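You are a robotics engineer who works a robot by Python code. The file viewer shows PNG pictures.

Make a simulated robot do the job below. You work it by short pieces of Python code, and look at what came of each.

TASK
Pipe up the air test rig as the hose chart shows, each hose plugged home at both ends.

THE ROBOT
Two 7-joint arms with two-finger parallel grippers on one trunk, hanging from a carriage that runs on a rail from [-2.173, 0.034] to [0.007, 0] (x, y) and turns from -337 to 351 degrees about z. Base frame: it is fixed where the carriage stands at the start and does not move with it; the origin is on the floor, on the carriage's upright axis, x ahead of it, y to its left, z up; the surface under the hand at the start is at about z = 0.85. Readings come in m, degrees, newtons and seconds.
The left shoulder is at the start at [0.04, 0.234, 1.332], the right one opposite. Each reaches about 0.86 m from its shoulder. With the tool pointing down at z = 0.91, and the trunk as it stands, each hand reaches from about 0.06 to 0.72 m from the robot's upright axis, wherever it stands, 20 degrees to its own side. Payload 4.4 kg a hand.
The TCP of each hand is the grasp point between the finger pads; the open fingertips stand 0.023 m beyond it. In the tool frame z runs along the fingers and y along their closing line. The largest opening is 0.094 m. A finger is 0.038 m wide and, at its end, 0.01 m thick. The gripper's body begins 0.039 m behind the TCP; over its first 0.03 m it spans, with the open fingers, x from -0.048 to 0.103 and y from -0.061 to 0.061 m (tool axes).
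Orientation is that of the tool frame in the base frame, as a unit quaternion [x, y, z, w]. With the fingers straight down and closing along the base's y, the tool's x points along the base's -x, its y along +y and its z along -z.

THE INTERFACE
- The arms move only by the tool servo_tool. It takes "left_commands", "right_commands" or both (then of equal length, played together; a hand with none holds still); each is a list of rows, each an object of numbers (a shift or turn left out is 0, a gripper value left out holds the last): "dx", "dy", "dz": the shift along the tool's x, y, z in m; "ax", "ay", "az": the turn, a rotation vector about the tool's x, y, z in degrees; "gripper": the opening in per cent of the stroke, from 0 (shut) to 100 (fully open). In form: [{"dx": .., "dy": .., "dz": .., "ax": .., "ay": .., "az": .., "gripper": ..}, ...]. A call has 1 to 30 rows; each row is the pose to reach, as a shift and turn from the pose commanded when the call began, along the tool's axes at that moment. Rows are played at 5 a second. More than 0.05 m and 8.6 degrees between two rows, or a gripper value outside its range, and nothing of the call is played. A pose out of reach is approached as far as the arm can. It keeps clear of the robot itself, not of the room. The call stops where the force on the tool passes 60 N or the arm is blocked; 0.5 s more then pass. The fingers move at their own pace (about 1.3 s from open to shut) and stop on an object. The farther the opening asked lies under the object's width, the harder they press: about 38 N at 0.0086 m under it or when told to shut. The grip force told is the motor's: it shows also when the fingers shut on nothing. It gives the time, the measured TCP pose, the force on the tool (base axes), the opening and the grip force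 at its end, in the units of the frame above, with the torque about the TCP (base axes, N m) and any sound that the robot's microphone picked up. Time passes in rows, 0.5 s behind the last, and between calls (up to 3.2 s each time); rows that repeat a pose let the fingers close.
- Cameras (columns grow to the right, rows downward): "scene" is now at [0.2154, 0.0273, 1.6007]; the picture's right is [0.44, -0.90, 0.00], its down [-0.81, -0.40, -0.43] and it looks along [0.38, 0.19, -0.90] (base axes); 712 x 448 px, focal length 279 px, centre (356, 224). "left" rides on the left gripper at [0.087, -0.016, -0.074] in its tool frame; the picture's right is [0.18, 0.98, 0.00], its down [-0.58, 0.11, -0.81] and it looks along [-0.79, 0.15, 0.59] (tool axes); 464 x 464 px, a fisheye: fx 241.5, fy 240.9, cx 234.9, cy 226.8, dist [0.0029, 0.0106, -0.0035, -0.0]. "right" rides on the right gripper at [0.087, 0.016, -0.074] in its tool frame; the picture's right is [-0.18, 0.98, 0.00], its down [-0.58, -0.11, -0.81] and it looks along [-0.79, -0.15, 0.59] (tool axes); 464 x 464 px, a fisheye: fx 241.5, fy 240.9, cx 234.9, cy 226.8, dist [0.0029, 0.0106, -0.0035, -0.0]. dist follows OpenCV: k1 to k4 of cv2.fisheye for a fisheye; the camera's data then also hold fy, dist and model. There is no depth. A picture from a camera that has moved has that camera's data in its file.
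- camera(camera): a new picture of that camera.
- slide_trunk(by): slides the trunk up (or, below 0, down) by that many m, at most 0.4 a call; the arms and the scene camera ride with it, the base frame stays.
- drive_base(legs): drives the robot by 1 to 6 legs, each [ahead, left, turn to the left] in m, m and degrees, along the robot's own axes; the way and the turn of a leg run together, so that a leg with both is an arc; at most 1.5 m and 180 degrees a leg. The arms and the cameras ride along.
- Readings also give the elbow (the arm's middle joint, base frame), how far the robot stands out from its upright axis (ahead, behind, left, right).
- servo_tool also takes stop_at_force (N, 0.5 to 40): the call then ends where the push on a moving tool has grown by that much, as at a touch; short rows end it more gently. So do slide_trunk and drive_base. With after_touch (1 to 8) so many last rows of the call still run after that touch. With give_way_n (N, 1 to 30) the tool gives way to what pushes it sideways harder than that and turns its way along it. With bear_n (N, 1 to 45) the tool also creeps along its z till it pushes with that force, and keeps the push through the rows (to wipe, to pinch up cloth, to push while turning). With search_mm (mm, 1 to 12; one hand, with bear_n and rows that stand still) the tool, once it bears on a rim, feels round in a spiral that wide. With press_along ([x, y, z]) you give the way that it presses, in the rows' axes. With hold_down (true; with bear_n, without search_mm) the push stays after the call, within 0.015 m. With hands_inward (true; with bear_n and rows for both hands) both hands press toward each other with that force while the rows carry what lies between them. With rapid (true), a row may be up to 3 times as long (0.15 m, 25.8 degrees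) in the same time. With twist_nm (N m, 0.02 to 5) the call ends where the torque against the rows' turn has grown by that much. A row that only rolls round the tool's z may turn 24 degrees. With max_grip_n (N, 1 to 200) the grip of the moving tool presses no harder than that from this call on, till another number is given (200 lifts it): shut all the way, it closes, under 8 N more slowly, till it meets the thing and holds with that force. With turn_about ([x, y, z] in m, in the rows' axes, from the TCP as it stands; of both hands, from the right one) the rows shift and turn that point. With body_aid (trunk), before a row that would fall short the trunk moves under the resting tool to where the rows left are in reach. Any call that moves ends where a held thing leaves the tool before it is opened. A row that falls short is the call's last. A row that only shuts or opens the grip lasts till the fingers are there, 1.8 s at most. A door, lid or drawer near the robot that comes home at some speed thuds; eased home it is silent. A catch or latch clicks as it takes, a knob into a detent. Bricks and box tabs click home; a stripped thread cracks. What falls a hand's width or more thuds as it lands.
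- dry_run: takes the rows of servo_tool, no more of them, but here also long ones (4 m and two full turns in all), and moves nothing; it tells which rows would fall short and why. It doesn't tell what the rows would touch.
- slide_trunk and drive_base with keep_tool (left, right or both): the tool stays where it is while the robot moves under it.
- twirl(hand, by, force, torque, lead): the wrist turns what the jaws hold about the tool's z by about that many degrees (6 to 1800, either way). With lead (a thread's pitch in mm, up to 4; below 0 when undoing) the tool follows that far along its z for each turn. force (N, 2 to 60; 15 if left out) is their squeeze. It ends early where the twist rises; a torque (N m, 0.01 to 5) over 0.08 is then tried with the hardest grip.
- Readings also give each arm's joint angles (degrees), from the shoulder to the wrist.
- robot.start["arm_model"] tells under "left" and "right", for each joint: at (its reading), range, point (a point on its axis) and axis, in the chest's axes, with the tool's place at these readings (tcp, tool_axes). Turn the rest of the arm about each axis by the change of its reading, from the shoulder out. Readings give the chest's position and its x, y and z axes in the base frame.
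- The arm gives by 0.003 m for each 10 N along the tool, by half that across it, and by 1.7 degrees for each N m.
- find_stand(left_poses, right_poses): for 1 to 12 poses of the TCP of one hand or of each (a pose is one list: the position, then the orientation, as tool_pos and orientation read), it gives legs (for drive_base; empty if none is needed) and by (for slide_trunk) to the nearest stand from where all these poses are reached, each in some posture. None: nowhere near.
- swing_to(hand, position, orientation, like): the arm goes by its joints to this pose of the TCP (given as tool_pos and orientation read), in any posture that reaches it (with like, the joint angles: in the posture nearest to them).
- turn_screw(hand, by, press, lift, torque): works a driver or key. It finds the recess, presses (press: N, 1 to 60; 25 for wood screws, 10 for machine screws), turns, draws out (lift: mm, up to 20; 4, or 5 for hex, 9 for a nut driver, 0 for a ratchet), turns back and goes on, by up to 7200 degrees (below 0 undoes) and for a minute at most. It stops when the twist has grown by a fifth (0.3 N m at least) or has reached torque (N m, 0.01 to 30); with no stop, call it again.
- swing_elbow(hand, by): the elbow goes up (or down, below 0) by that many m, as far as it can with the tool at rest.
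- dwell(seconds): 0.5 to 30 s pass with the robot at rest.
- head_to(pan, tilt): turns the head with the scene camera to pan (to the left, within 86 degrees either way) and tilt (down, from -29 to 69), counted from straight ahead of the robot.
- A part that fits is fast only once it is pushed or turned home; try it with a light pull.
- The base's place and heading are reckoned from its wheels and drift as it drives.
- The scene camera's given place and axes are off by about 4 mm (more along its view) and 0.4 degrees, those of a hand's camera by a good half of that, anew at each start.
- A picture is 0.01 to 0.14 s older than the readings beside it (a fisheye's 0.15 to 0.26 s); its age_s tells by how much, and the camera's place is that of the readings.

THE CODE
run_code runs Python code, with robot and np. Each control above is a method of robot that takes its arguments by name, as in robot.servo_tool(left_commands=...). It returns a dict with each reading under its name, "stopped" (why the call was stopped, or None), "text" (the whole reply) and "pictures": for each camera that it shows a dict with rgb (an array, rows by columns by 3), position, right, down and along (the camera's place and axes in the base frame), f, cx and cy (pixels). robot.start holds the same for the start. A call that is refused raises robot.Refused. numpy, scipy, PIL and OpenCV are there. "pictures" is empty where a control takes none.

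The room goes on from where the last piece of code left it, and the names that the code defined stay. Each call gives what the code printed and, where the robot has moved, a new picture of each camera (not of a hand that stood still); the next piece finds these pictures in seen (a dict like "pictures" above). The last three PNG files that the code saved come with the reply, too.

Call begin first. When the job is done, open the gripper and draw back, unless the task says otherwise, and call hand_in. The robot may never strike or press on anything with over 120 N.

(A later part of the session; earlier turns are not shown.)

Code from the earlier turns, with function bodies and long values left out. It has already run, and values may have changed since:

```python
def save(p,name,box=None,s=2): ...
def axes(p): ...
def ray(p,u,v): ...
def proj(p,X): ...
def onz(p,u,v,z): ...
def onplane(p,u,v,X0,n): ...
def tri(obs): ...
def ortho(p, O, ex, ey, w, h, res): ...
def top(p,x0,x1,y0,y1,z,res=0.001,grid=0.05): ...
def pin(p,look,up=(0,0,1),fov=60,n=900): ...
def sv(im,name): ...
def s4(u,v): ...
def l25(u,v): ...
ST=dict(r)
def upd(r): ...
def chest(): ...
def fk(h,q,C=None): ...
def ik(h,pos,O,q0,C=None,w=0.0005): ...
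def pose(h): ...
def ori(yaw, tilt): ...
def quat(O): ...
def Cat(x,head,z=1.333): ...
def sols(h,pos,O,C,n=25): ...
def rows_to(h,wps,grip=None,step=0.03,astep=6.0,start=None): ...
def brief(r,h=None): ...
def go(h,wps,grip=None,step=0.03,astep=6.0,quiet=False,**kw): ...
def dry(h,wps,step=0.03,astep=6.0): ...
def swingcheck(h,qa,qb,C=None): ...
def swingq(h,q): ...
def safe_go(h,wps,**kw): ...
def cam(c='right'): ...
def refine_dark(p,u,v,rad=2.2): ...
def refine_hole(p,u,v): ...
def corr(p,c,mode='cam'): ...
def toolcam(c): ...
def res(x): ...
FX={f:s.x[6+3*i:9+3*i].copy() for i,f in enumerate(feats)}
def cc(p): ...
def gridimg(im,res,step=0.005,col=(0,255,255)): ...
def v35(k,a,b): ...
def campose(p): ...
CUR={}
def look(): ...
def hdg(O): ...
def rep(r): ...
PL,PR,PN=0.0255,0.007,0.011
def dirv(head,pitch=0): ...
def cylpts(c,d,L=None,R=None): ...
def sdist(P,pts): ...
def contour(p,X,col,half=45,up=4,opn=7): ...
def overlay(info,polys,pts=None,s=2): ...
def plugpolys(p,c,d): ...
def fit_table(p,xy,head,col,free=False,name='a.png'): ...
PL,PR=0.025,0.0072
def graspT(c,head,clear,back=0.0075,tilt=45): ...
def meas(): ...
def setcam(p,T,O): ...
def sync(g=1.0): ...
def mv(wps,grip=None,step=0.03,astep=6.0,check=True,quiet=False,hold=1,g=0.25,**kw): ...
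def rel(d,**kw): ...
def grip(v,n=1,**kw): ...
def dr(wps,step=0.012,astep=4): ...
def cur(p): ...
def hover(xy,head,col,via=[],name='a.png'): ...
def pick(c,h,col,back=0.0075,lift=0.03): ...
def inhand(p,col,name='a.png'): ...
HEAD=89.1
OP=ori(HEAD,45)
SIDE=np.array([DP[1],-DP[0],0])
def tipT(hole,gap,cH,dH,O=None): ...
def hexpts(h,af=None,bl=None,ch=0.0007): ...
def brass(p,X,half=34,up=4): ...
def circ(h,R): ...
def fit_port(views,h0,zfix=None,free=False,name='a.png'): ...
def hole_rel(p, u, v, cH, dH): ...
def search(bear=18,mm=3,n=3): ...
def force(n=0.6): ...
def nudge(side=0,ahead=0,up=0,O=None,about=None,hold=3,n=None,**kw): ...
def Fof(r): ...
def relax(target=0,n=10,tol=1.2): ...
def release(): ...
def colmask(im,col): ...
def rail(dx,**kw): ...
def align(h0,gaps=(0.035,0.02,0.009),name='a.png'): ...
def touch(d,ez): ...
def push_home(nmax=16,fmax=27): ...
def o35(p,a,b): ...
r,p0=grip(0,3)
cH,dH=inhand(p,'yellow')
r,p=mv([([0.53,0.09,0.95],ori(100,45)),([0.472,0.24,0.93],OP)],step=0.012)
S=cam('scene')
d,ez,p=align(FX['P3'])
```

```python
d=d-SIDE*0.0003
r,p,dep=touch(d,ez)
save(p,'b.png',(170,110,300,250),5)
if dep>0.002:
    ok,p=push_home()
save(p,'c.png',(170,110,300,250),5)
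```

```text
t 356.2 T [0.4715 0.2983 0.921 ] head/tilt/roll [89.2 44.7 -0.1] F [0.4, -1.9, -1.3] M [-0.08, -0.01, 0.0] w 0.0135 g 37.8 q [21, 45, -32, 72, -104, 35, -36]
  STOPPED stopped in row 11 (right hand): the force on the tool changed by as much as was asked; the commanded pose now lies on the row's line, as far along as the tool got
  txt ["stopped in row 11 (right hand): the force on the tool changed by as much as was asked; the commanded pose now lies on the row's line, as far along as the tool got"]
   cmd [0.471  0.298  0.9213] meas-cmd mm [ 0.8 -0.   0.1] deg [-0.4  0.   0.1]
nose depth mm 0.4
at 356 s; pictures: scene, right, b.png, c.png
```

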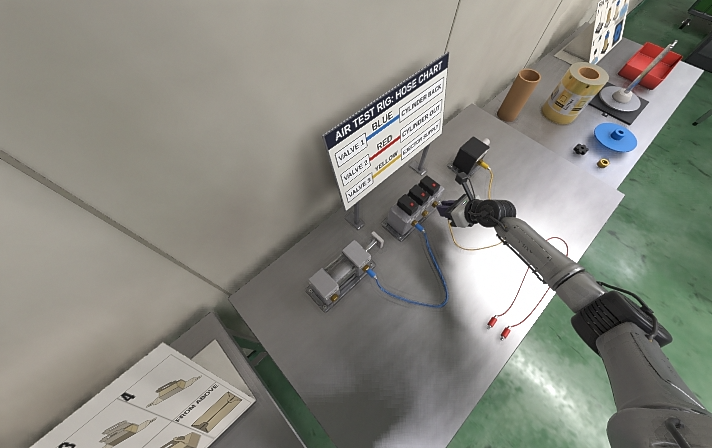

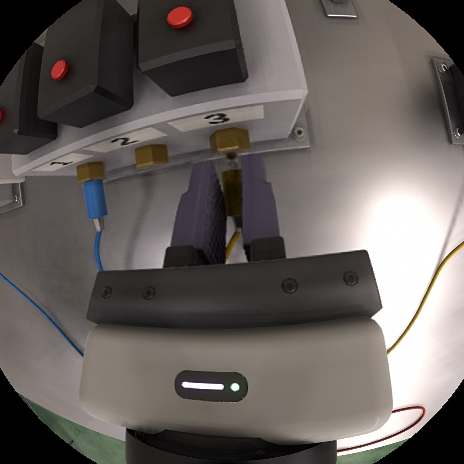

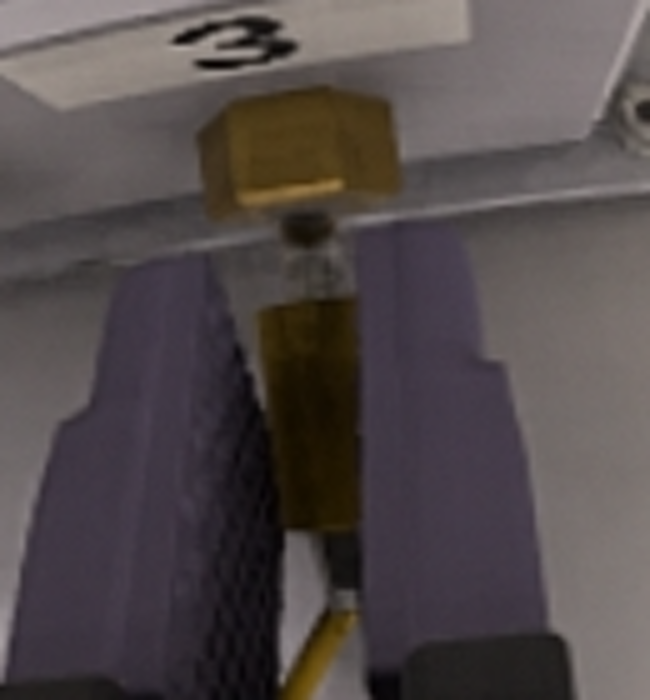

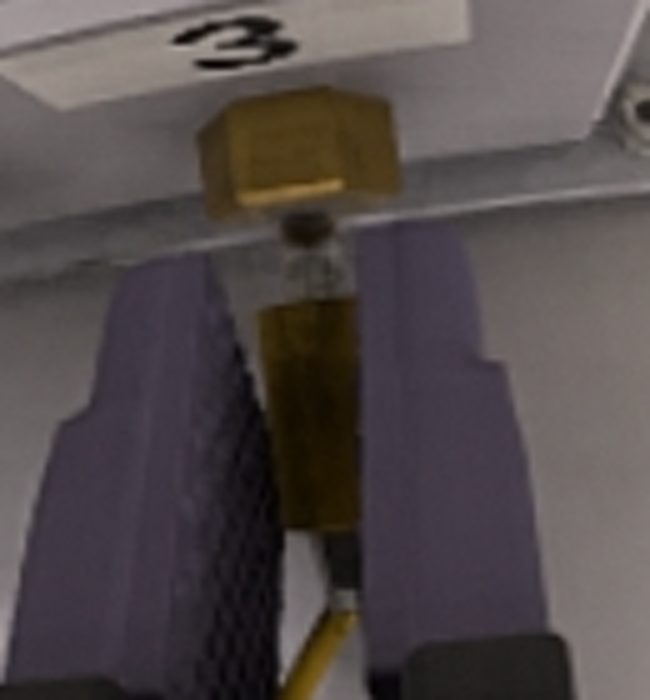

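```python
r,p=search(bear=10,mm=3)
print('tip',CUR['T']+CUR['O']@(cH+dH*(PL/2+PN)))
save(p,'c.png',(170,110,300,250),6)
```

```text
t 361.1 T [0.4712 0.3038 0.9257] head/tilt/roll [89.8 43.6 -0.1] F [-0.7, -3.7, 0.7] M [-0.07, 0.04, 0.02] w 0.0135 g 37.7 q [22, 44, -33, 71, -104, 36, -36]
  STOPPED stopped in row 3 (right hand): it sank and bears again, or is held from two sides; the commanded pose is now the measured one
  txt ['left_mean force: [-0.02, 0.09, -0.07]', 'right_mean force: [-0.44, -6.92, 0.4]', 'the right tool went since the first touch: [0.0006, 0.0058, 0.003]', 'stopped in row 3 (right hand): it sank and bears again, or is held from two sides; the commanded pose is now the measured one']
moved side,ahead,up mm [-0.4269  5.5139  4.6341]
tip [0.4717 0.3383 0.9016]
at 361 s; pictures: scene, right, c.png
```

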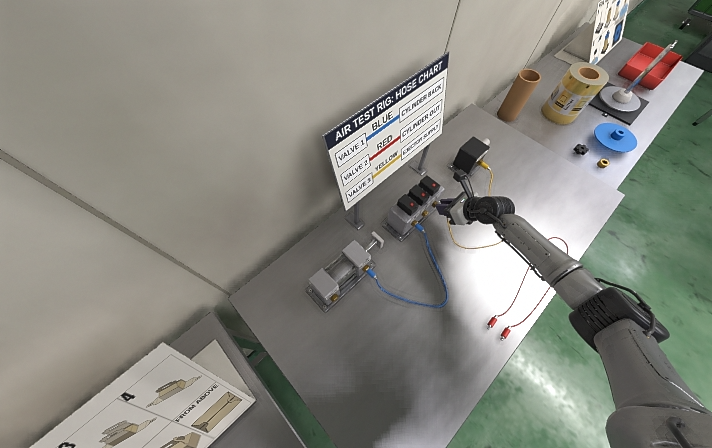

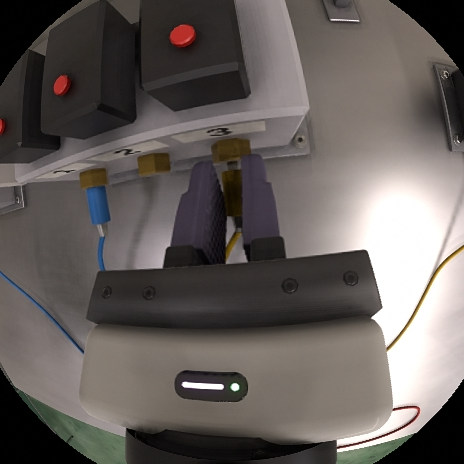

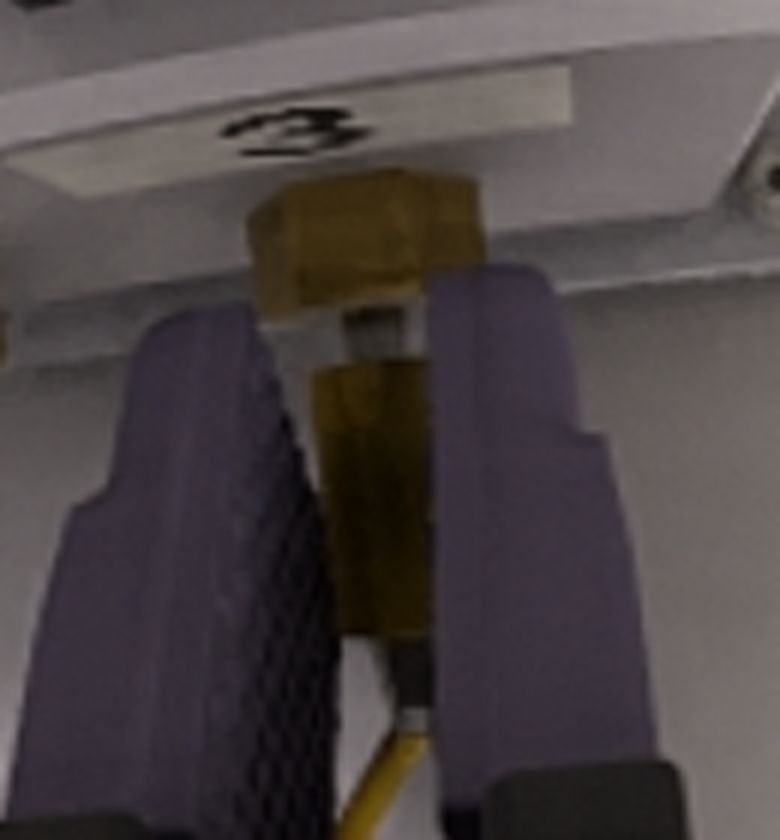

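```python
r,p=nudge(O=ori(HEAD,45.7),about=cH+dH*(PL/2+PN-0.003))
ok,p=push_home()
save(p,'c.png',(170,110,300,250),6)
```

```text
F side,ahead,up [ 0.4 -2.5 -1.8] M [-0.13, 0.01, -0.04] tip [0.472  0.3368 0.9013] T2 [0.4705, 0.3034, 0.9227] htr [89.3 45.5  0.1] w 0.0135 []
F side,ahead,up [-0.6 -5.8  1.1] M [-0.08, 0.01, 0.03] tip [0.472  0.3369 0.9013] T2 [0.4705, 0.3034, 0.9227] htr [89.3 45.5  0.1] w 0.0135 []
F side,ahead,up [-2.7 -9.9  2.8] M [-0.12, 0.09, 0.1] tip [0.471  0.3374 0.9007] T2 [0.4707, 0.3035, 0.9228] htr [89.4 45.4 -0.1] w 0.0135 []
F side,ahead,up [-1.1 -9.9  0.6] M [-0.21, 0.0, 0.01] tip [0.4711 0.3379 0.9006] T2 [0.4706, 0.3036, 0.9229] htr [89.3 45.2  0.1] w 0.0135 []
F side,ahead,up [  0.4 -12.6   1. ] M [-0.26, -0.01, -0.02] tip [0.4715 0.3383 0.9006] T2 [0.4708, 0.3047, 0.9234] htr [89.2 45.   0.2] w 0.0135 []
F side,ahead,up [ -0.4 -13.1   1.2] M [-0.24, 0.0, 0.01] tip [0.4716 0.3385 0.9006] T2 [0.4709, 0.305, 0.9234] htr [89.3 45.   0.1] w 0.0135 []
F side,ahead,up [ -0.3 -14.9   0.4] M [-0.32, 0.06, -0.02] tip [0.4721 0.3385 0.9003] T2 [0.4721, 0.3051, 0.9251] htr [89.2 44.7  0. ] w 0.0135 []
F side,ahead,up [ -2.1 -16.4   1.5] M [-0.35, 0.08, 0.04] tip [0.4722 0.3389 0.9003] T2 [0.4723, 0.3055, 0.9251] htr [89.3 44.7 -0. ] w 0.0135 []
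F side,ahead,up [ -0.5 -13.7   2.2] M [-0.24, 0.02, 0.01] tip [0.4716 0.3432 0.9002] T2 [0.4719, 0.3089, 0.9239] htr [89.2 44.9  0.1] w 0.0135 ['heard: snap']
F side,ahead,up [  1.5 -13.8   0. ] M [-0.31, -0.02, -0.04] tip [0.4708 0.3433 0.8994] T2 [0.4718, 0.3089, 0.924] htr [89.1 44.8  0.3] w 0.0135 []
F side,ahead,up [ -0.4 -18.5   1.5] M [-0.33, 0.03, 0.0] tip [0.4716 0.3431 0.9013] T2 [0.4718, 0.309, 0.9241] htr [89.2 44.7  0.2] w 0.0135 []
snapped True
at 375 s; pictures: scene, right, c.png
```

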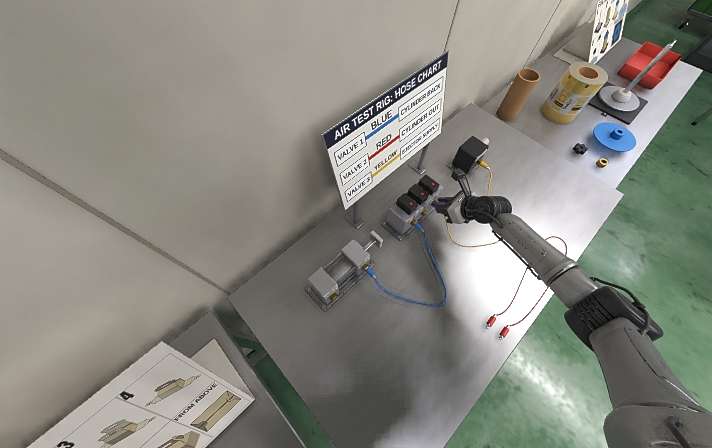

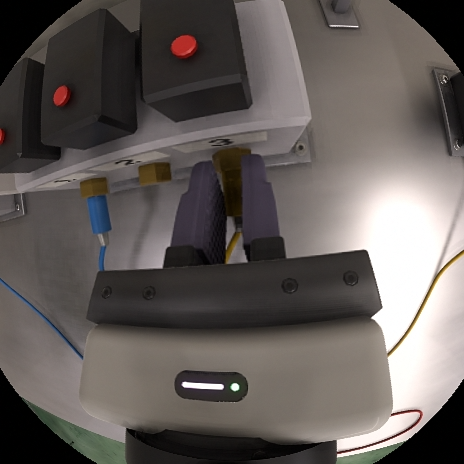

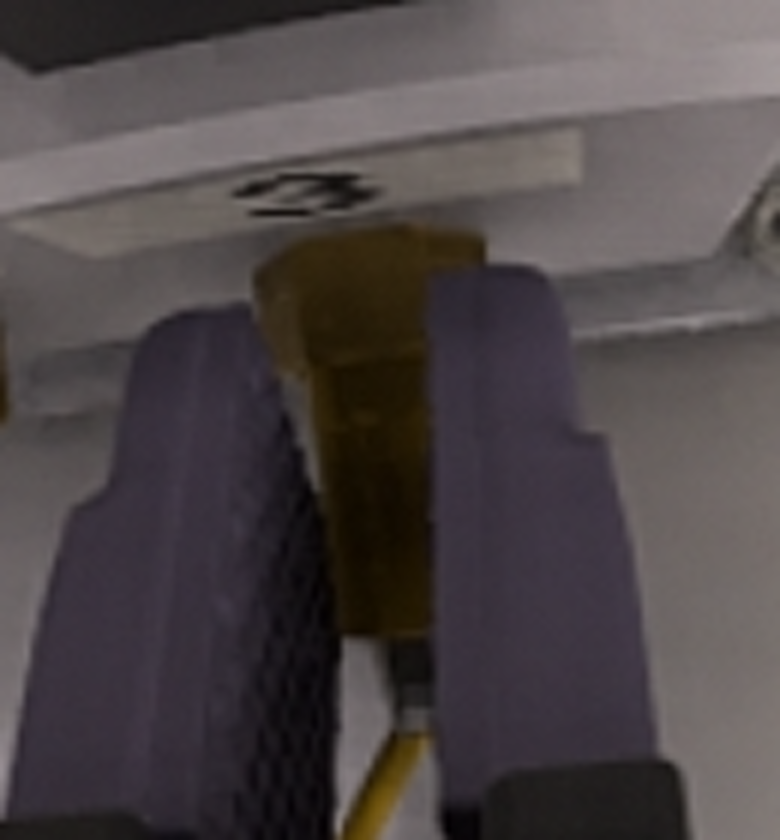

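```python
r,p=relax(3,n=8)
r,p=release()
save(p,'c.png',(140,40,330,250),5)
c,h=hover([0.312,0.003],180,'red',via=[([0.40,0.12,0.98],ori(135,45))])
print(ST['right_elbow'])
S=cam('scene'); sv(top(S,0.0,0.85,-0.1,0.4,0.853,0.0007),'b.png')
```

```text
F side,ahead,up [  0.6 -13.7  -0.4] M [-0.4, -0.01, 0.03] tip [0.473  0.3426 0.8998] T2 [0.4718, 0.3089, 0.9239] htr [89.1 45.   0.1] w 0.0135 []
F side,ahead,up [ 3.8 -6.1 -5.3] M [-0.29, -0.06, -0.05] tip [0.4708 0.3433 0.8994] T2 [0.4716, 0.3088, 0.9239] htr [89.  45.2  0.2] w 0.0135 []
F side,ahead,up [ 0.8 -3.2 -2.1] M [-0.21, -0.01, 0.01] tip [0.4717 0.3426 0.9009] T2 [0.4717, 0.3086, 0.9238] htr [89.2 45.6  0.2] w 0.0135 []
F side,ahead,up [ 1.1 -0.1 -3. ] M [-0.15, -0.05, 0.01] tip [0.47   0.3438 0.9002] T2 [0.4718, 0.3085, 0.9237] htr [89.  45.8  0.1] w 0.0135 []
F side,ahead,up [ 1.6  1.3 -1.2] M [-0.07, -0.03, -0.06] tip [0.4711 0.3429 0.9   ] T2 [0.4717, 0.3084, 0.9237] htr [89.  46.   0.2] w 0.0135 []
F side,ahead,up [ 0.6  2.4 -0.8] M [0.02, -0.04, 0.0] tip [0.4711 0.3424 0.902 ] T2 [0.4718, 0.3084, 0.9236] htr [89.1 46.2  0. ] w 0.0135 []
F side,ahead,up [ 2.4  1.2 -0.9] M [-0.02, -0.02, -0.05] tip [0.471  0.3424 0.9019] T2 [0.4717, 0.3084, 0.9237] htr [88.9 46.1  0.1] w 0.0135 []
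F side,ahead,up [ 1.4 -1.  -0.1] M [-0.08, -0.07, -0.04] tip [0.4709 0.3437 0.8995] T2 [0.4717, 0.3084, 0.9237] htr [89. 46.  0.] w 0.0135 []
t 387.4 T [0.4702 0.308  0.9221] head/tilt/roll [89. 46.  0.] F [0.3, -0.5, -0.3] M [0.0, 0.01, 0.01] w 0.0304 g 0.2 q [22, 44, -33, 70, -103, 34, -37]
  txt ['left_mean force: [0.09, -0.16, -0.03]', 'right_mean force: [0.1, -0.34, 0.1]']
t 390.6 T [0.4714 0.2614 0.96  ] head/tilt/roll [89.1 46.   0.2] F [-0.5, 0.5, 1.1] M [-0.01, -0.05, 0.01] w 0.0304 g 0.0 q [15, 53, -30, 82, -103, 34, -31]
   cmd [0.471  0.2623 0.9591] meas-cmd mm [ 1.4 -0.3  2.1] deg [ 0. -0.  0.]
t 394.3 T [0.3218 0.004  0.9169] head/tilt/roll [180.3  45.    0.1] F [1.0, 0.3, -0.6] M [0.03, 0.02, -0.01] w 0.0316 g 0.0 q [-9, 66, -29, 92, -75, 75, -124]
   cmd [0.3223 0.0031 0.9156] meas-cmd mm [-0.1  0.3  2.2] deg [ 0.1 -0.1  0.3]
plug red [0.3116 0.0017 0.8573] head 179.3 [] med res 0.47
[0.3463, -0.2444, 1.2245]
at 394 s; pictures: scene, right, left, c.png, a.png, b.png
```

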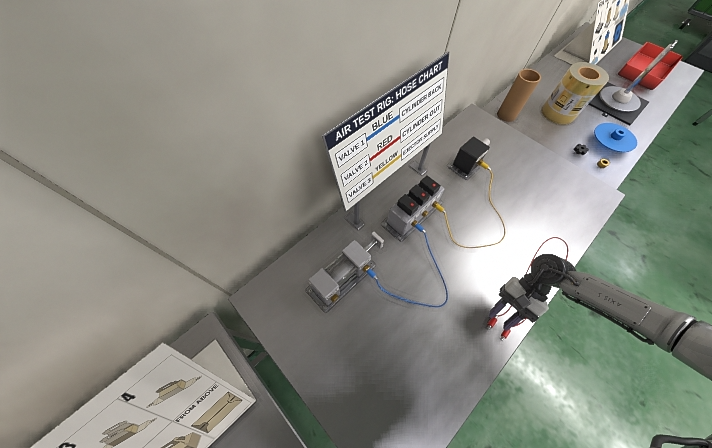

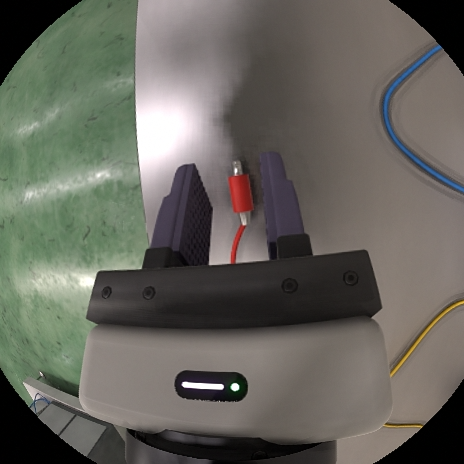

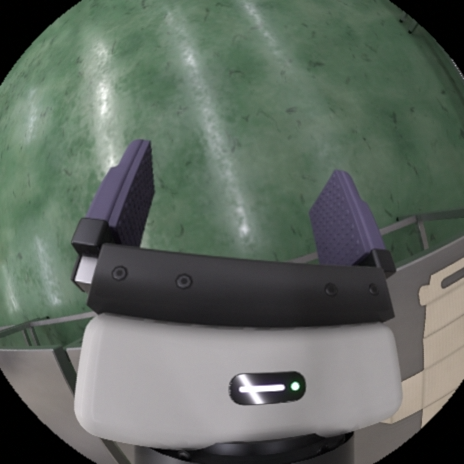

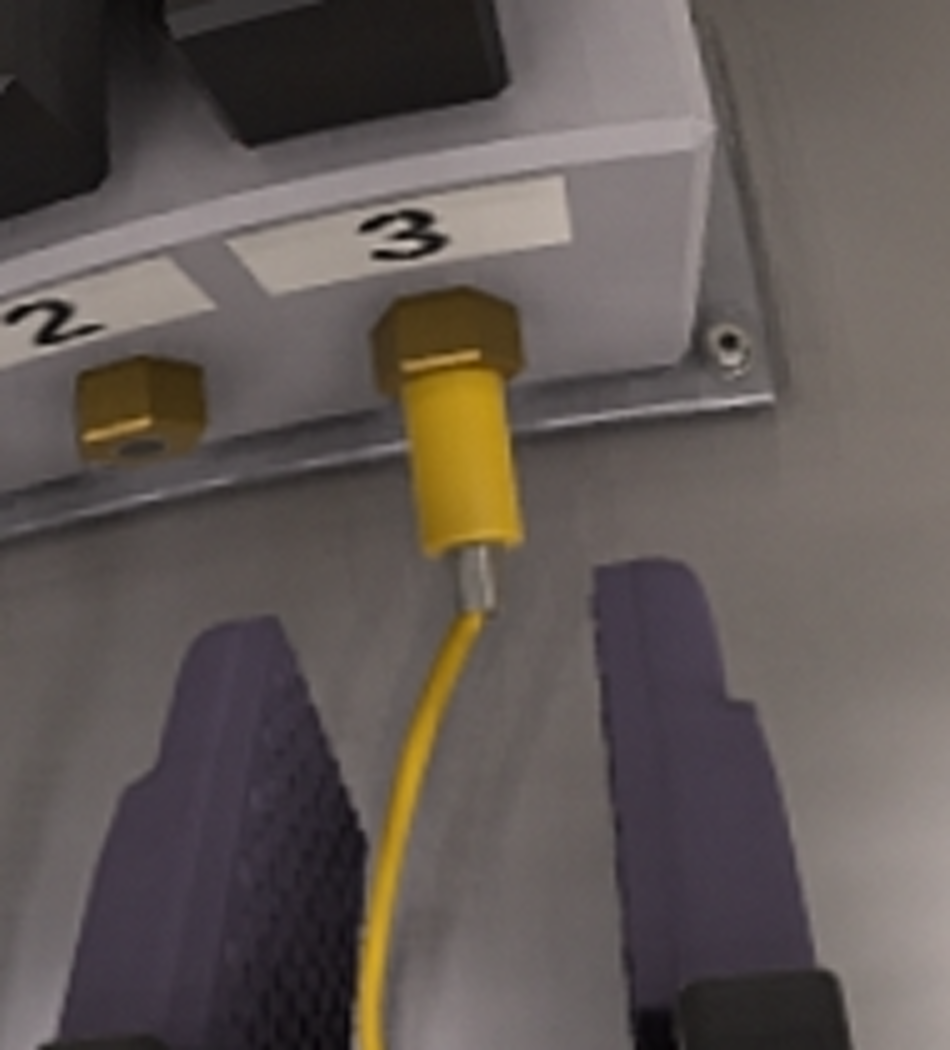

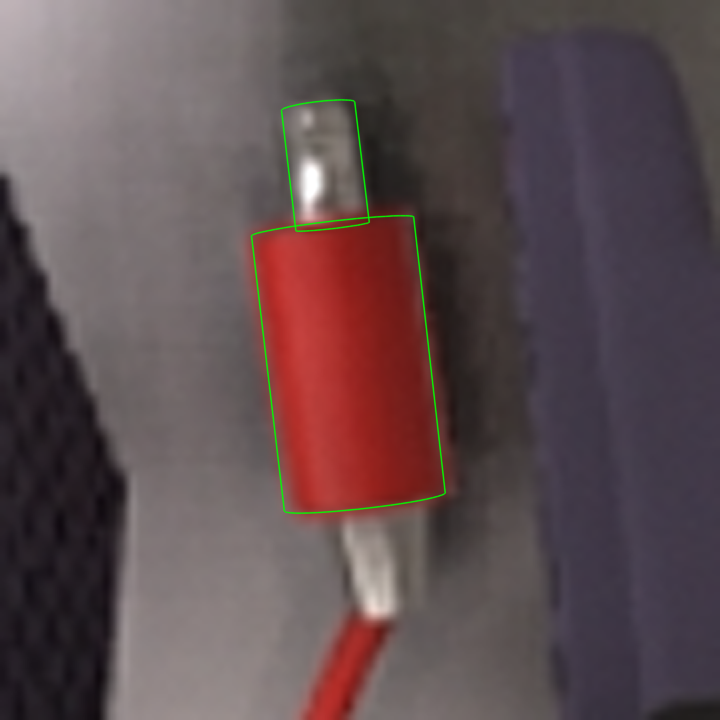

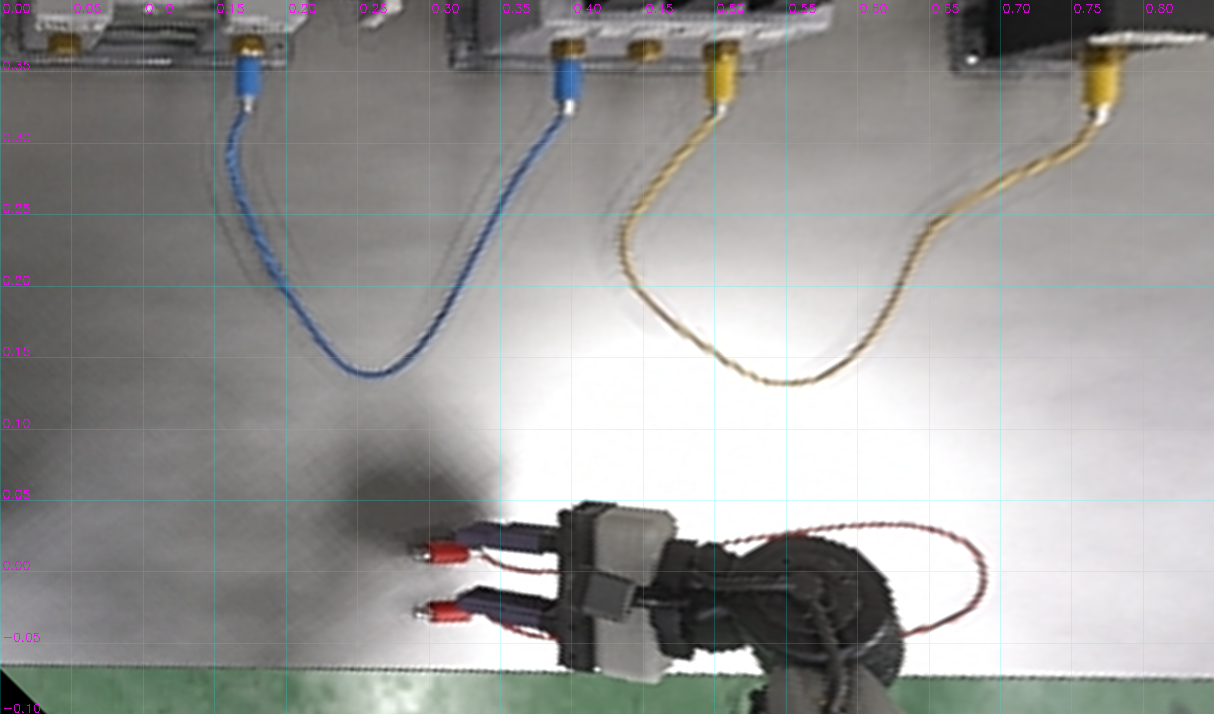

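```python
r=upd(robot.dwell(seconds=0.6)); print(r['right_gripper_width'])
p0,p=pick(c,h,'red',back=0.0075)
cH,dH=inhand(p0,'red',None)
cH,dH=inhand(p,'red','a.png')
r,p=mv([([0.335,0.09,0.95],ori(155,45)),([0.385,0.19,0.96],ori(120,45)),([0.42,0.245,0.94],ori(92,45))],step=0.012,astep=4)
S=cam('scene'); sv(top(S,0.0,0.85,-0.1,0.4,0.853,0.0007),'b.png')
```

```text
0.0316
plug red [0.3112 0.001  0.8573] head 181.9 [] med res 0.34
t 399.8 T [0.3226 0.0029 0.8802] head/tilt/roll [181.7  45.1  -0. ] F [0.6, 0.7, 0.5] M [0.0, 0.02, -0.01] w 0.0316 g 0.1 q [-6, 62, -31, 86, -78, 77, -128]
  STOPPED stopped in row 10 (right hand): the force on the tool changed by as much as was asked; the commanded pose now lies on the row's line, as far along as the tool got
  txt ["stopped in row 10 (right hand): the force on the tool changed by as much as was asked; the commanded pose now lies on the row's line, as far along as the tool got"]
   cmd [0.3214 0.0014 0.8804] meas-cmd mm [0.5 0.7 0. ] deg [-0.   0.1 -0.1]
lowest corner z 0.8507149722831459
plug red [0.3101 0.0005 0.8573] head 181.6 [] med res 0.36
plug in tool before closing [-0.0088 -0.0006  0.0248]
t 401.7 T [0.3213 0.003  0.8798] head/tilt/roll [181.6  45.1  -0.1] F [0.0, 0.4, 0.0] M [-0.01, -0.02, 0.0] w 0.0129 g 38.3 q [-6, 62, -31, 86, -78, 77, -128]
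  txt ['left_mean force: [0.09, 0.21, -0.14]', 'right_mean force: [-0.09, -0.11, 0.33]']
t 403.3 T [0.3226 0.0016 0.9106] head/tilt/roll [181.7  45.1  -0. ] F [0.8, 0.0, -0.7] M [0.01, -0.02, 0.01] w 0.0135 g 38.2 q [-8, 66, -30, 91, -76, 76, -125]
   cmd [0.3218 0.0016 0.9109] meas-cmd mm [ 1.5  0.4 -0.7] deg [-0.   0.1 -0.1]
in hand: along,side mm,yaw [-1.48 -3.69 25.02] centre [-0.0101 -0.0037  0.0227]
in hand: along,side mm,yaw [ 0.18  0.65 -0.87] centre [-0.009   0.0007  0.0238]
t 409.0 T [0.42   0.2442 0.9386] head/tilt/roll [92.1 45.1 -0.3] F [0.4, 0.4, -0.5] M [0.03, -0.02, -0.01] w 0.0135 g 38.3 q [8, 53, -30, 89, -109, 32, -26]
   cmd [0.4202 0.2449 0.9398] meas-cmd mm [ 0.7 -0.3 -0.7] deg [0.1 0.4 0.1]
at 409 s; pictures: scene, right, a.png, b.png
```

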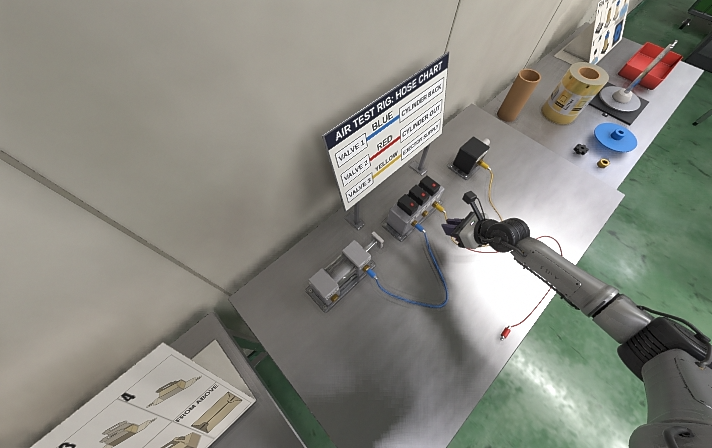

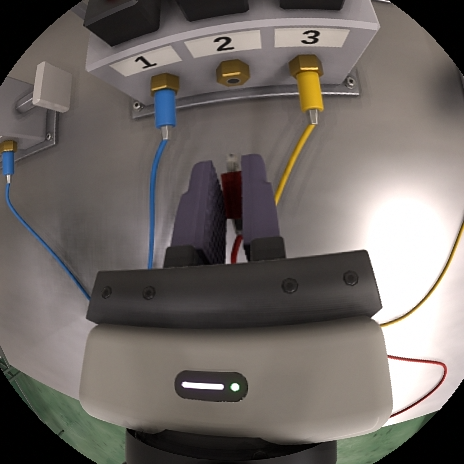

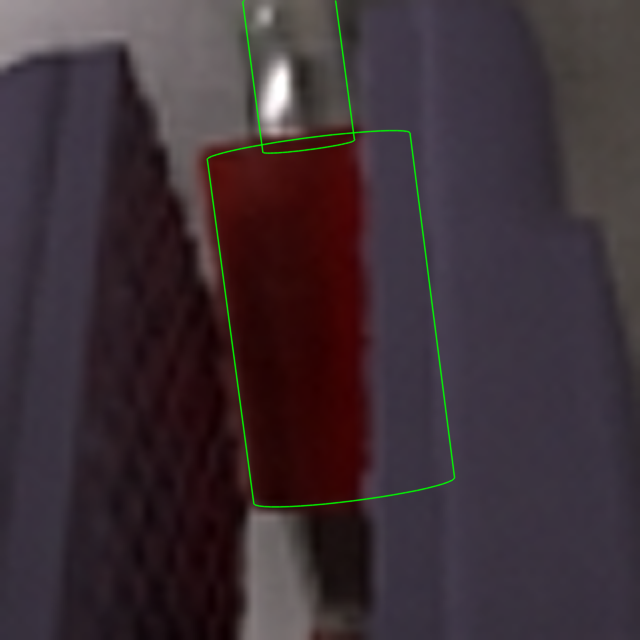

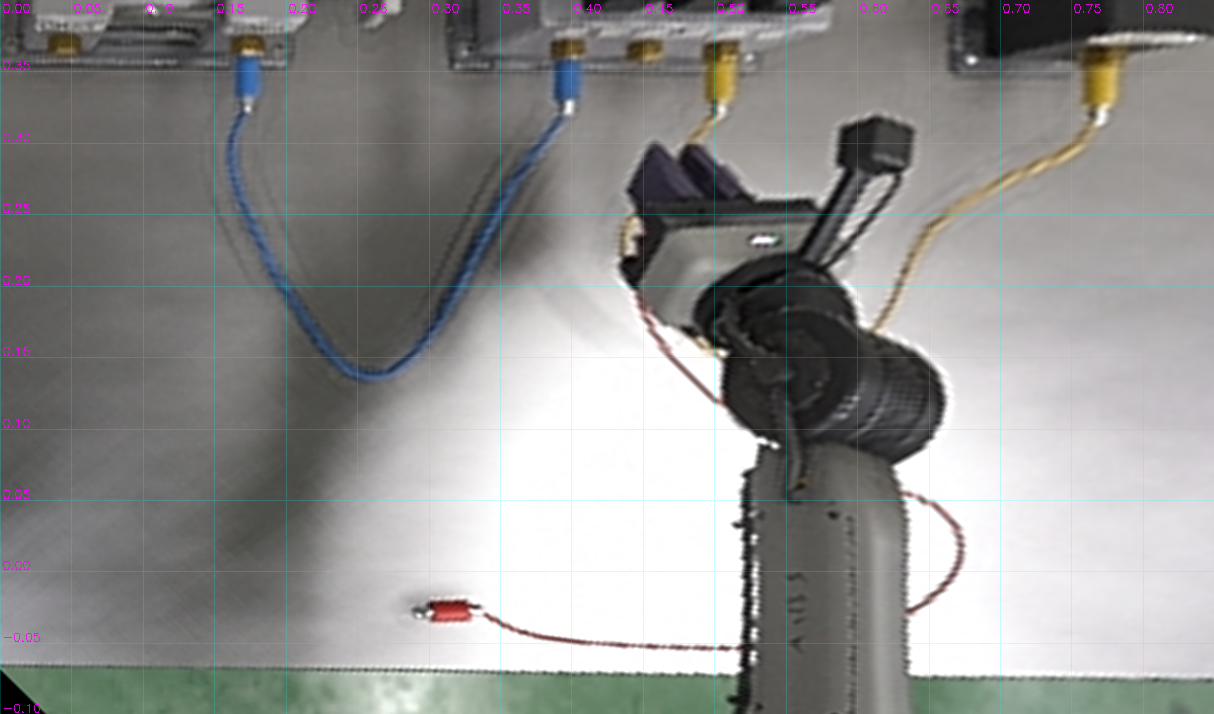

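```python
cH[1]=0.0003; ZP=0.8992
d,ez,p=align(FX['P2'])
r,p,dep=touch(d,ez)
save(p,'c.png',(170,110,300,250),6)
```

```text
port [0.4205 0.3346 0.898 ] [] med res 0.44
  hole from tip: side -0.1 ahead 36.1, z err 0.9 htr [89.2 44.7 -0.1] q [  11.   48.  -30.   86. -115.   32.  -23.]
port [0.421  0.3344 0.898 ] [] med res 0.56
  hole from tip: side 0.7 ahead 19.5, z err 1.5 htr [89.3 44.7 -0.1] q [  13.   47.  -31.   84. -116.   33.  -23.]
port [0.4218 0.3319 0.898 ] [] med res 0.54
  hole from tip: side 0.2 ahead 8.7, z err -0.1 htr [89.3 44.7 -0.1] q [  15.   46.  -31.   83. -116.   34.  -23.]
port [0.4205 0.3355 0.8957] [] med res 0.68
t 417.3 T [0.42   0.3018 0.9229] head/tilt/roll [89.  44.7  0.1] F [-1.8, -1.1, -1.7] M [-0.13, 0.01, 0.04] w 0.0135 g 38.2 q [16, 44, -32, 81, -117, 34, -22]
  STOPPED stopped in row 16 (right hand): the force on the tool changed by as much as was asked; the commanded pose now lies on the row's line, as far along as the tool got
  txt ["stopped in row 16 (right hand): the force on the tool changed by as much as was asked; the commanded pose now lies on the row's line, as far along as the tool got"]
   cmd [0.4215 0.302  0.9234] meas-cmd mm [-1.3  0.  -0.2] deg [-0.3 -0.1 -0.2]
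nose depth mm 2.8
at 417 s; pictures: scene, right, a.png, c.png
```

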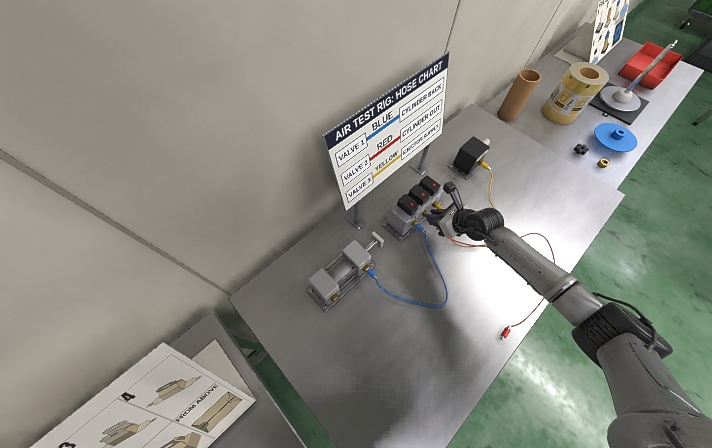

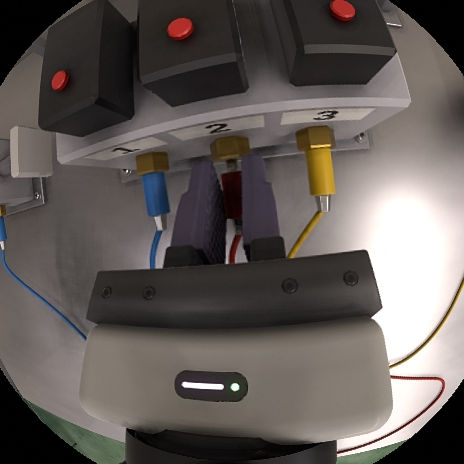

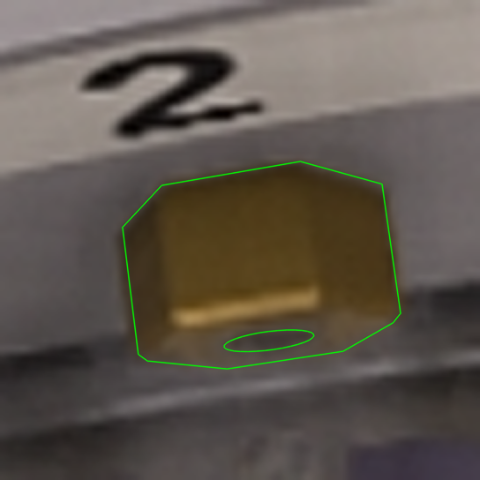

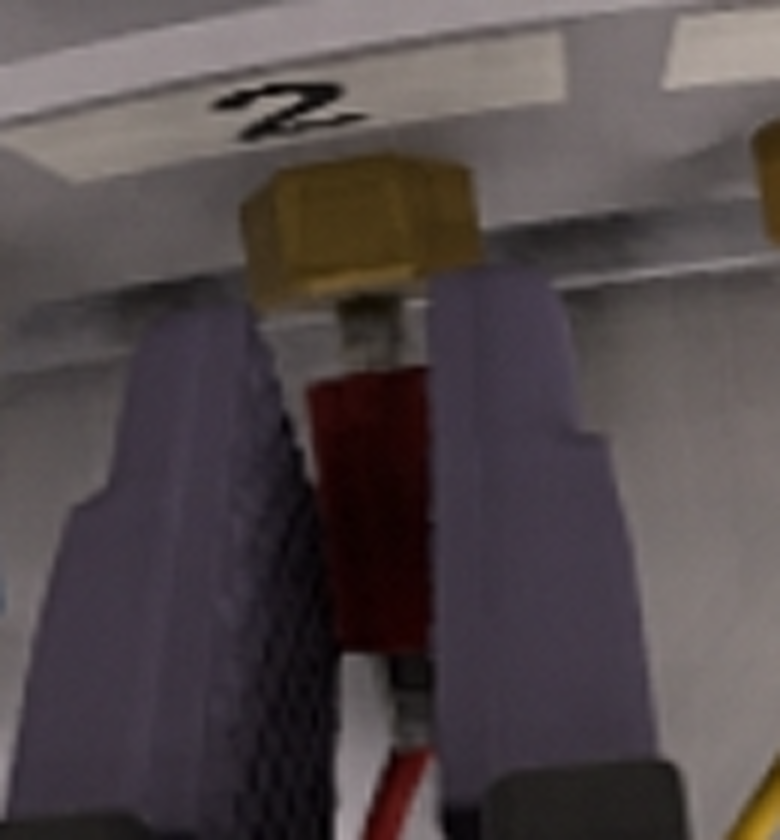

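```python
ok,p=push_home()
save(p,'c.png',(170,110,300,250),6)
```

```text
F side,ahead,up [-2.6 -3.8  0.1] M [-0.08, 0.08, 0.08] tip [0.4215 0.3357 0.9003] T2 [0.4206, 0.3024, 0.9234] htr [89.  44.9 -0.1] w 0.0135 []
F side,ahead,up [-2.1 -5.   0.4] M [-0.13, 0.04, 0.08] tip [0.4205 0.3367 0.8981] T2 [0.4215, 0.3039, 0.9226] htr [89.1 44.8 -0. ] w 0.0135 []
F side,ahead,up [-1.2 -7.7  1.4] M [-0.11, 0.03, 0.0] tip [0.4216 0.3377 0.8988] T2 [0.4214, 0.3044, 0.9227] htr [88.9 44.5  0.2] w 0.0135 []
F side,ahead,up [-0.7 -8.4  1.3] M [-0.17, 0.02, 0.05] tip [0.4216 0.3379 0.8989] T2 [0.4201, 0.3043, 0.9222] htr [88.8 44.5  0.2] w 0.0135 []
F side,ahead,up [ -0.4 -10.2  -0.3] M [-0.18, 0.04, -0.02] tip [0.4209 0.3378 0.8988] T2 [0.4201, 0.3048, 0.9223] htr [88.8 44.3  0.1] w 0.0135 []
F side,ahead,up [  0.8 -11.5   0.1] M [-0.22, 0.0, -0.01] tip [0.4219 0.3395 0.8988] T2 [0.4207, 0.3056, 0.9228] htr [88.8 44.2  0.2] w 0.0135 []
F side,ahead,up [ -0.6 -13.1   1. ] M [-0.29, 0.01, 0.01] tip [0.4212 0.3396 0.8999] T2 [0.4208, 0.3061, 0.9228] htr [88.9 44.2  0.1] w 0.0135 []
F side,ahead,up [ -1.1 -14.9   1.5] M [-0.28, 0.05, 0.02] tip [0.4217 0.3391 0.8988] T2 [0.4223, 0.3067, 0.9225] htr [88.9 44.1  0.2] w 0.0135 []
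F side,ahead,up [  0.3 -13.6  -0.3] M [-0.27, -0.01, -0.01] tip [0.4216 0.3424 0.8991] T2 [0.4207, 0.3118, 0.9232] htr [88.8 44.2  0.3] w 0.0135 ['heard: snap']
F side,ahead,up [ -0.1 -13.5   0.2] M [-0.29, -0.02, 0.04] tip [0.4216 0.3435 0.8988] T2 [0.4203, 0.3108, 0.9215] htr [88.7 44.   0.2] w 0.0135 []
F side,ahead,up [ -1.7 -15.7  -0.3] M [-0.31, -0.01, 0.03] tip [0.4221 0.3442 0.8988] T2 [0.4203, 0.3109, 0.9216] htr [88.8 43.9  0.2] w 0.0135 []
F side,ahead,up [ -2.4 -19.1   2.4] M [-0.29, 0.04, 0.06] tip [0.4221 0.3442 0.8987] T2 [0.4204, 0.3109, 0.9216] htr [88.9 43.9  0.1] w 0.0135 []
snapped True
at 432 s; pictures: scene, right, c.png
```

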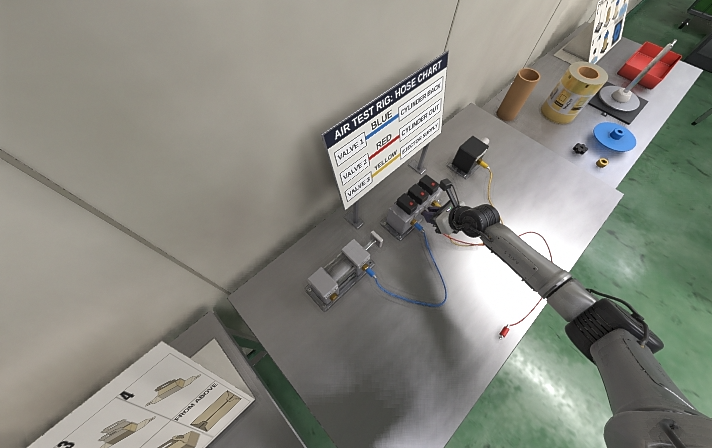

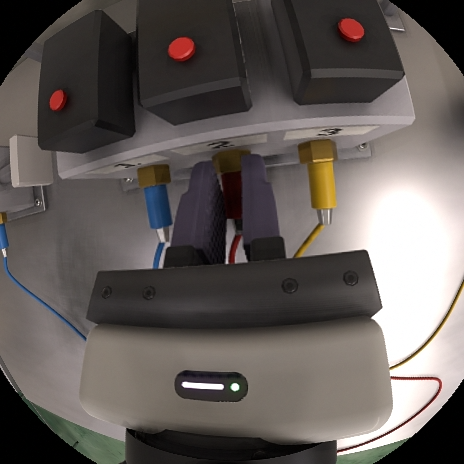

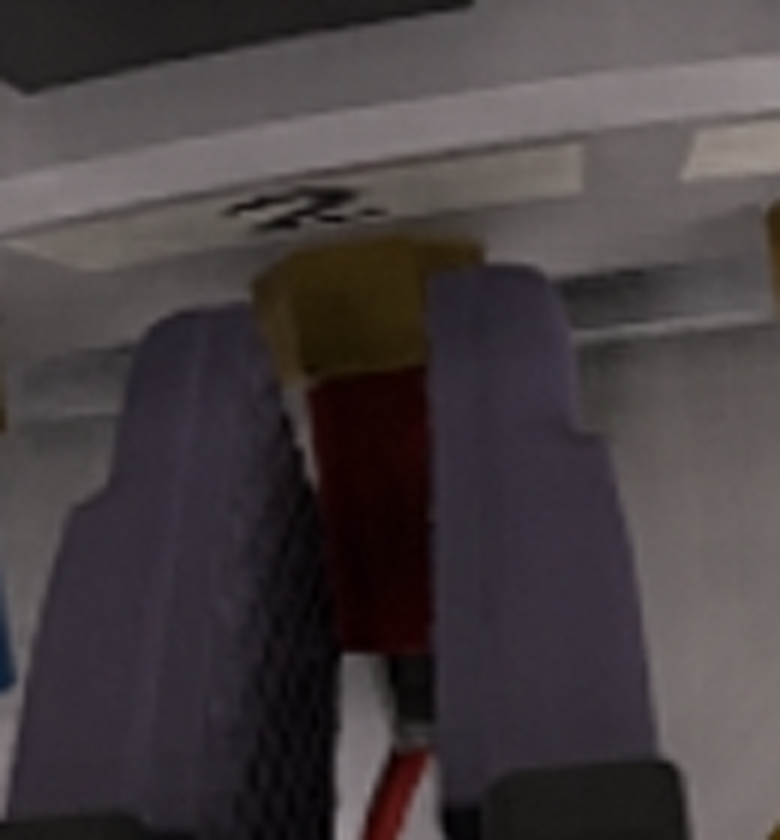

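```python
r,p=relax(3,n=8)
r,p=release()
save(p,'c.png',(120,40,350,250),4.5)
c,h=hover([0.313,-0.039],180,'red',via=[([0.38,0.10,0.98],ori(135,45))])
print(ST['right_elbow'])
S=cam('scene'); sv(top(S,0.0,0.85,-0.1,0.4,0.853,0.0007),'b.png')
```

```text
F side,ahead,up [ -0.4 -14.3   0.7] M [-0.26, 0.03, 0.01] tip [0.4216 0.3432 0.8996] T2 [0.4203, 0.3109, 0.9215] htr [88.8 44.   0.1] w 0.0135 []
F side,ahead,up [ 2.7 -7.1 -4.5] M [-0.22, -0.03, -0.04] tip [0.4225 0.3435 0.8982] T2 [0.4202, 0.3108, 0.9214] htr [88.6 44.2  0.2] w 0.0135 []
F side,ahead,up [ 0.7 -3.5 -2.6] M [-0.14, -0.05, -0.06] tip [0.4217 0.3449 0.8983] T2 [0.4203, 0.3107, 0.9213] htr [88.8 44.6  0.2] w 0.0135 []
F side,ahead,up [ 2.4  0.2 -2.1] M [-0.07, -0.03, -0.08] tip [0.4215 0.3434 0.8988] T2 [0.4202, 0.3106, 0.9211] htr [88.8 44.8  0.2] w 0.0135 []
F side,ahead,up [ 3.   2.8 -3.1] M [-0.05, -0.03, -0.08] tip [0.4227 0.3437 0.8991] T2 [0.4201, 0.3105, 0.9211] htr [88.8 45.1  0.3] w 0.0135 []
F side,ahead,up [-0.1  1.8  1. ] M [0.09, 0.0, -0.01] tip [0.4214 0.3441 0.8985] T2 [0.4221, 0.3108, 0.9219] htr [88.9 45.2  0.1] w 0.0135 []
F side,ahead,up [0.9 2.  2.8] M [0.12, 0.01, 0.03] tip [0.4214 0.344  0.8985] T2 [0.4221, 0.3108, 0.9219] htr [88.9 45.3  0.1] w 0.0135 []
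F side,ahead,up [1.2 2.2 0.4] M [0.1, 0.01, -0.05] tip [0.4221 0.3433 0.8989] T2 [0.422, 0.3109, 0.922] htr [88.9 45.1  0.1] w 0.0135 []
F side,ahead,up [ 3.3  2.  -1.8] M [0.02, -0.02, -0.04] tip [0.4216 0.3435 0.8989] T2 [0.4219, 0.3109, 0.9221] htr [88.7 44.9  0.2] w 0.0135 []
F side,ahead,up [ 0.4 -2.4  0.8] M [-0.03, 0.0, -0.04] tip [0.4216 0.3435 0.8989] T2 [0.4221, 0.311, 0.9221] htr [88.9 44.9  0.1] w 0.0135 []
t 446.3 T [0.42   0.3117 0.9222] head/tilt/roll [88.8 44.9  0.2] F [0.4, -0.3, -0.4] M [-0.02, -0.01, 0.03] w 0.0307 g 0.1 q [18, 43, -32, 80, -118, 34, -22]
  txt ['left_mean force: [0.13, -0.33, 0.1]', 'right_mean force: [-0.02, -0.91, 0.3]']
t 449.3 T [0.4217 0.2669 0.9582] head/tilt/roll [89.  44.9  0.2] F [0.8, 0.2, 0.2] M [-0.02, 0.0, 0.0] w 0.0307 g 0.0 q [11, 51, -29, 91, -118, 35, -17]
   cmd [0.4211 0.2669 0.9579] meas-cmd mm [2.2 0.6 0.5] deg [0.1 0.  0.2]
t 453.2 T [ 0.3254 -0.0366  0.9165] head/tilt/roll [180.   45.3   0.1] F [0.0, 0.1, 0.7] M [0.0, 0.04, 0.02] w 0.0315 g 0.2 q [-18, 70, -25, 93, -72, 72, -129]
   cmd [ 0.3243 -0.0381  0.9154] meas-cmd mm [2.3 2.2 1.7] deg [0.1 0.3 0.1]
plug red [ 0.3111 -0.0389  0.8573] head 181.8 [] med res 0.29
[0.3503, -0.265, 1.2491]
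at 453 s; pictures: scene, right, left, c.png, a.png, b.png
```

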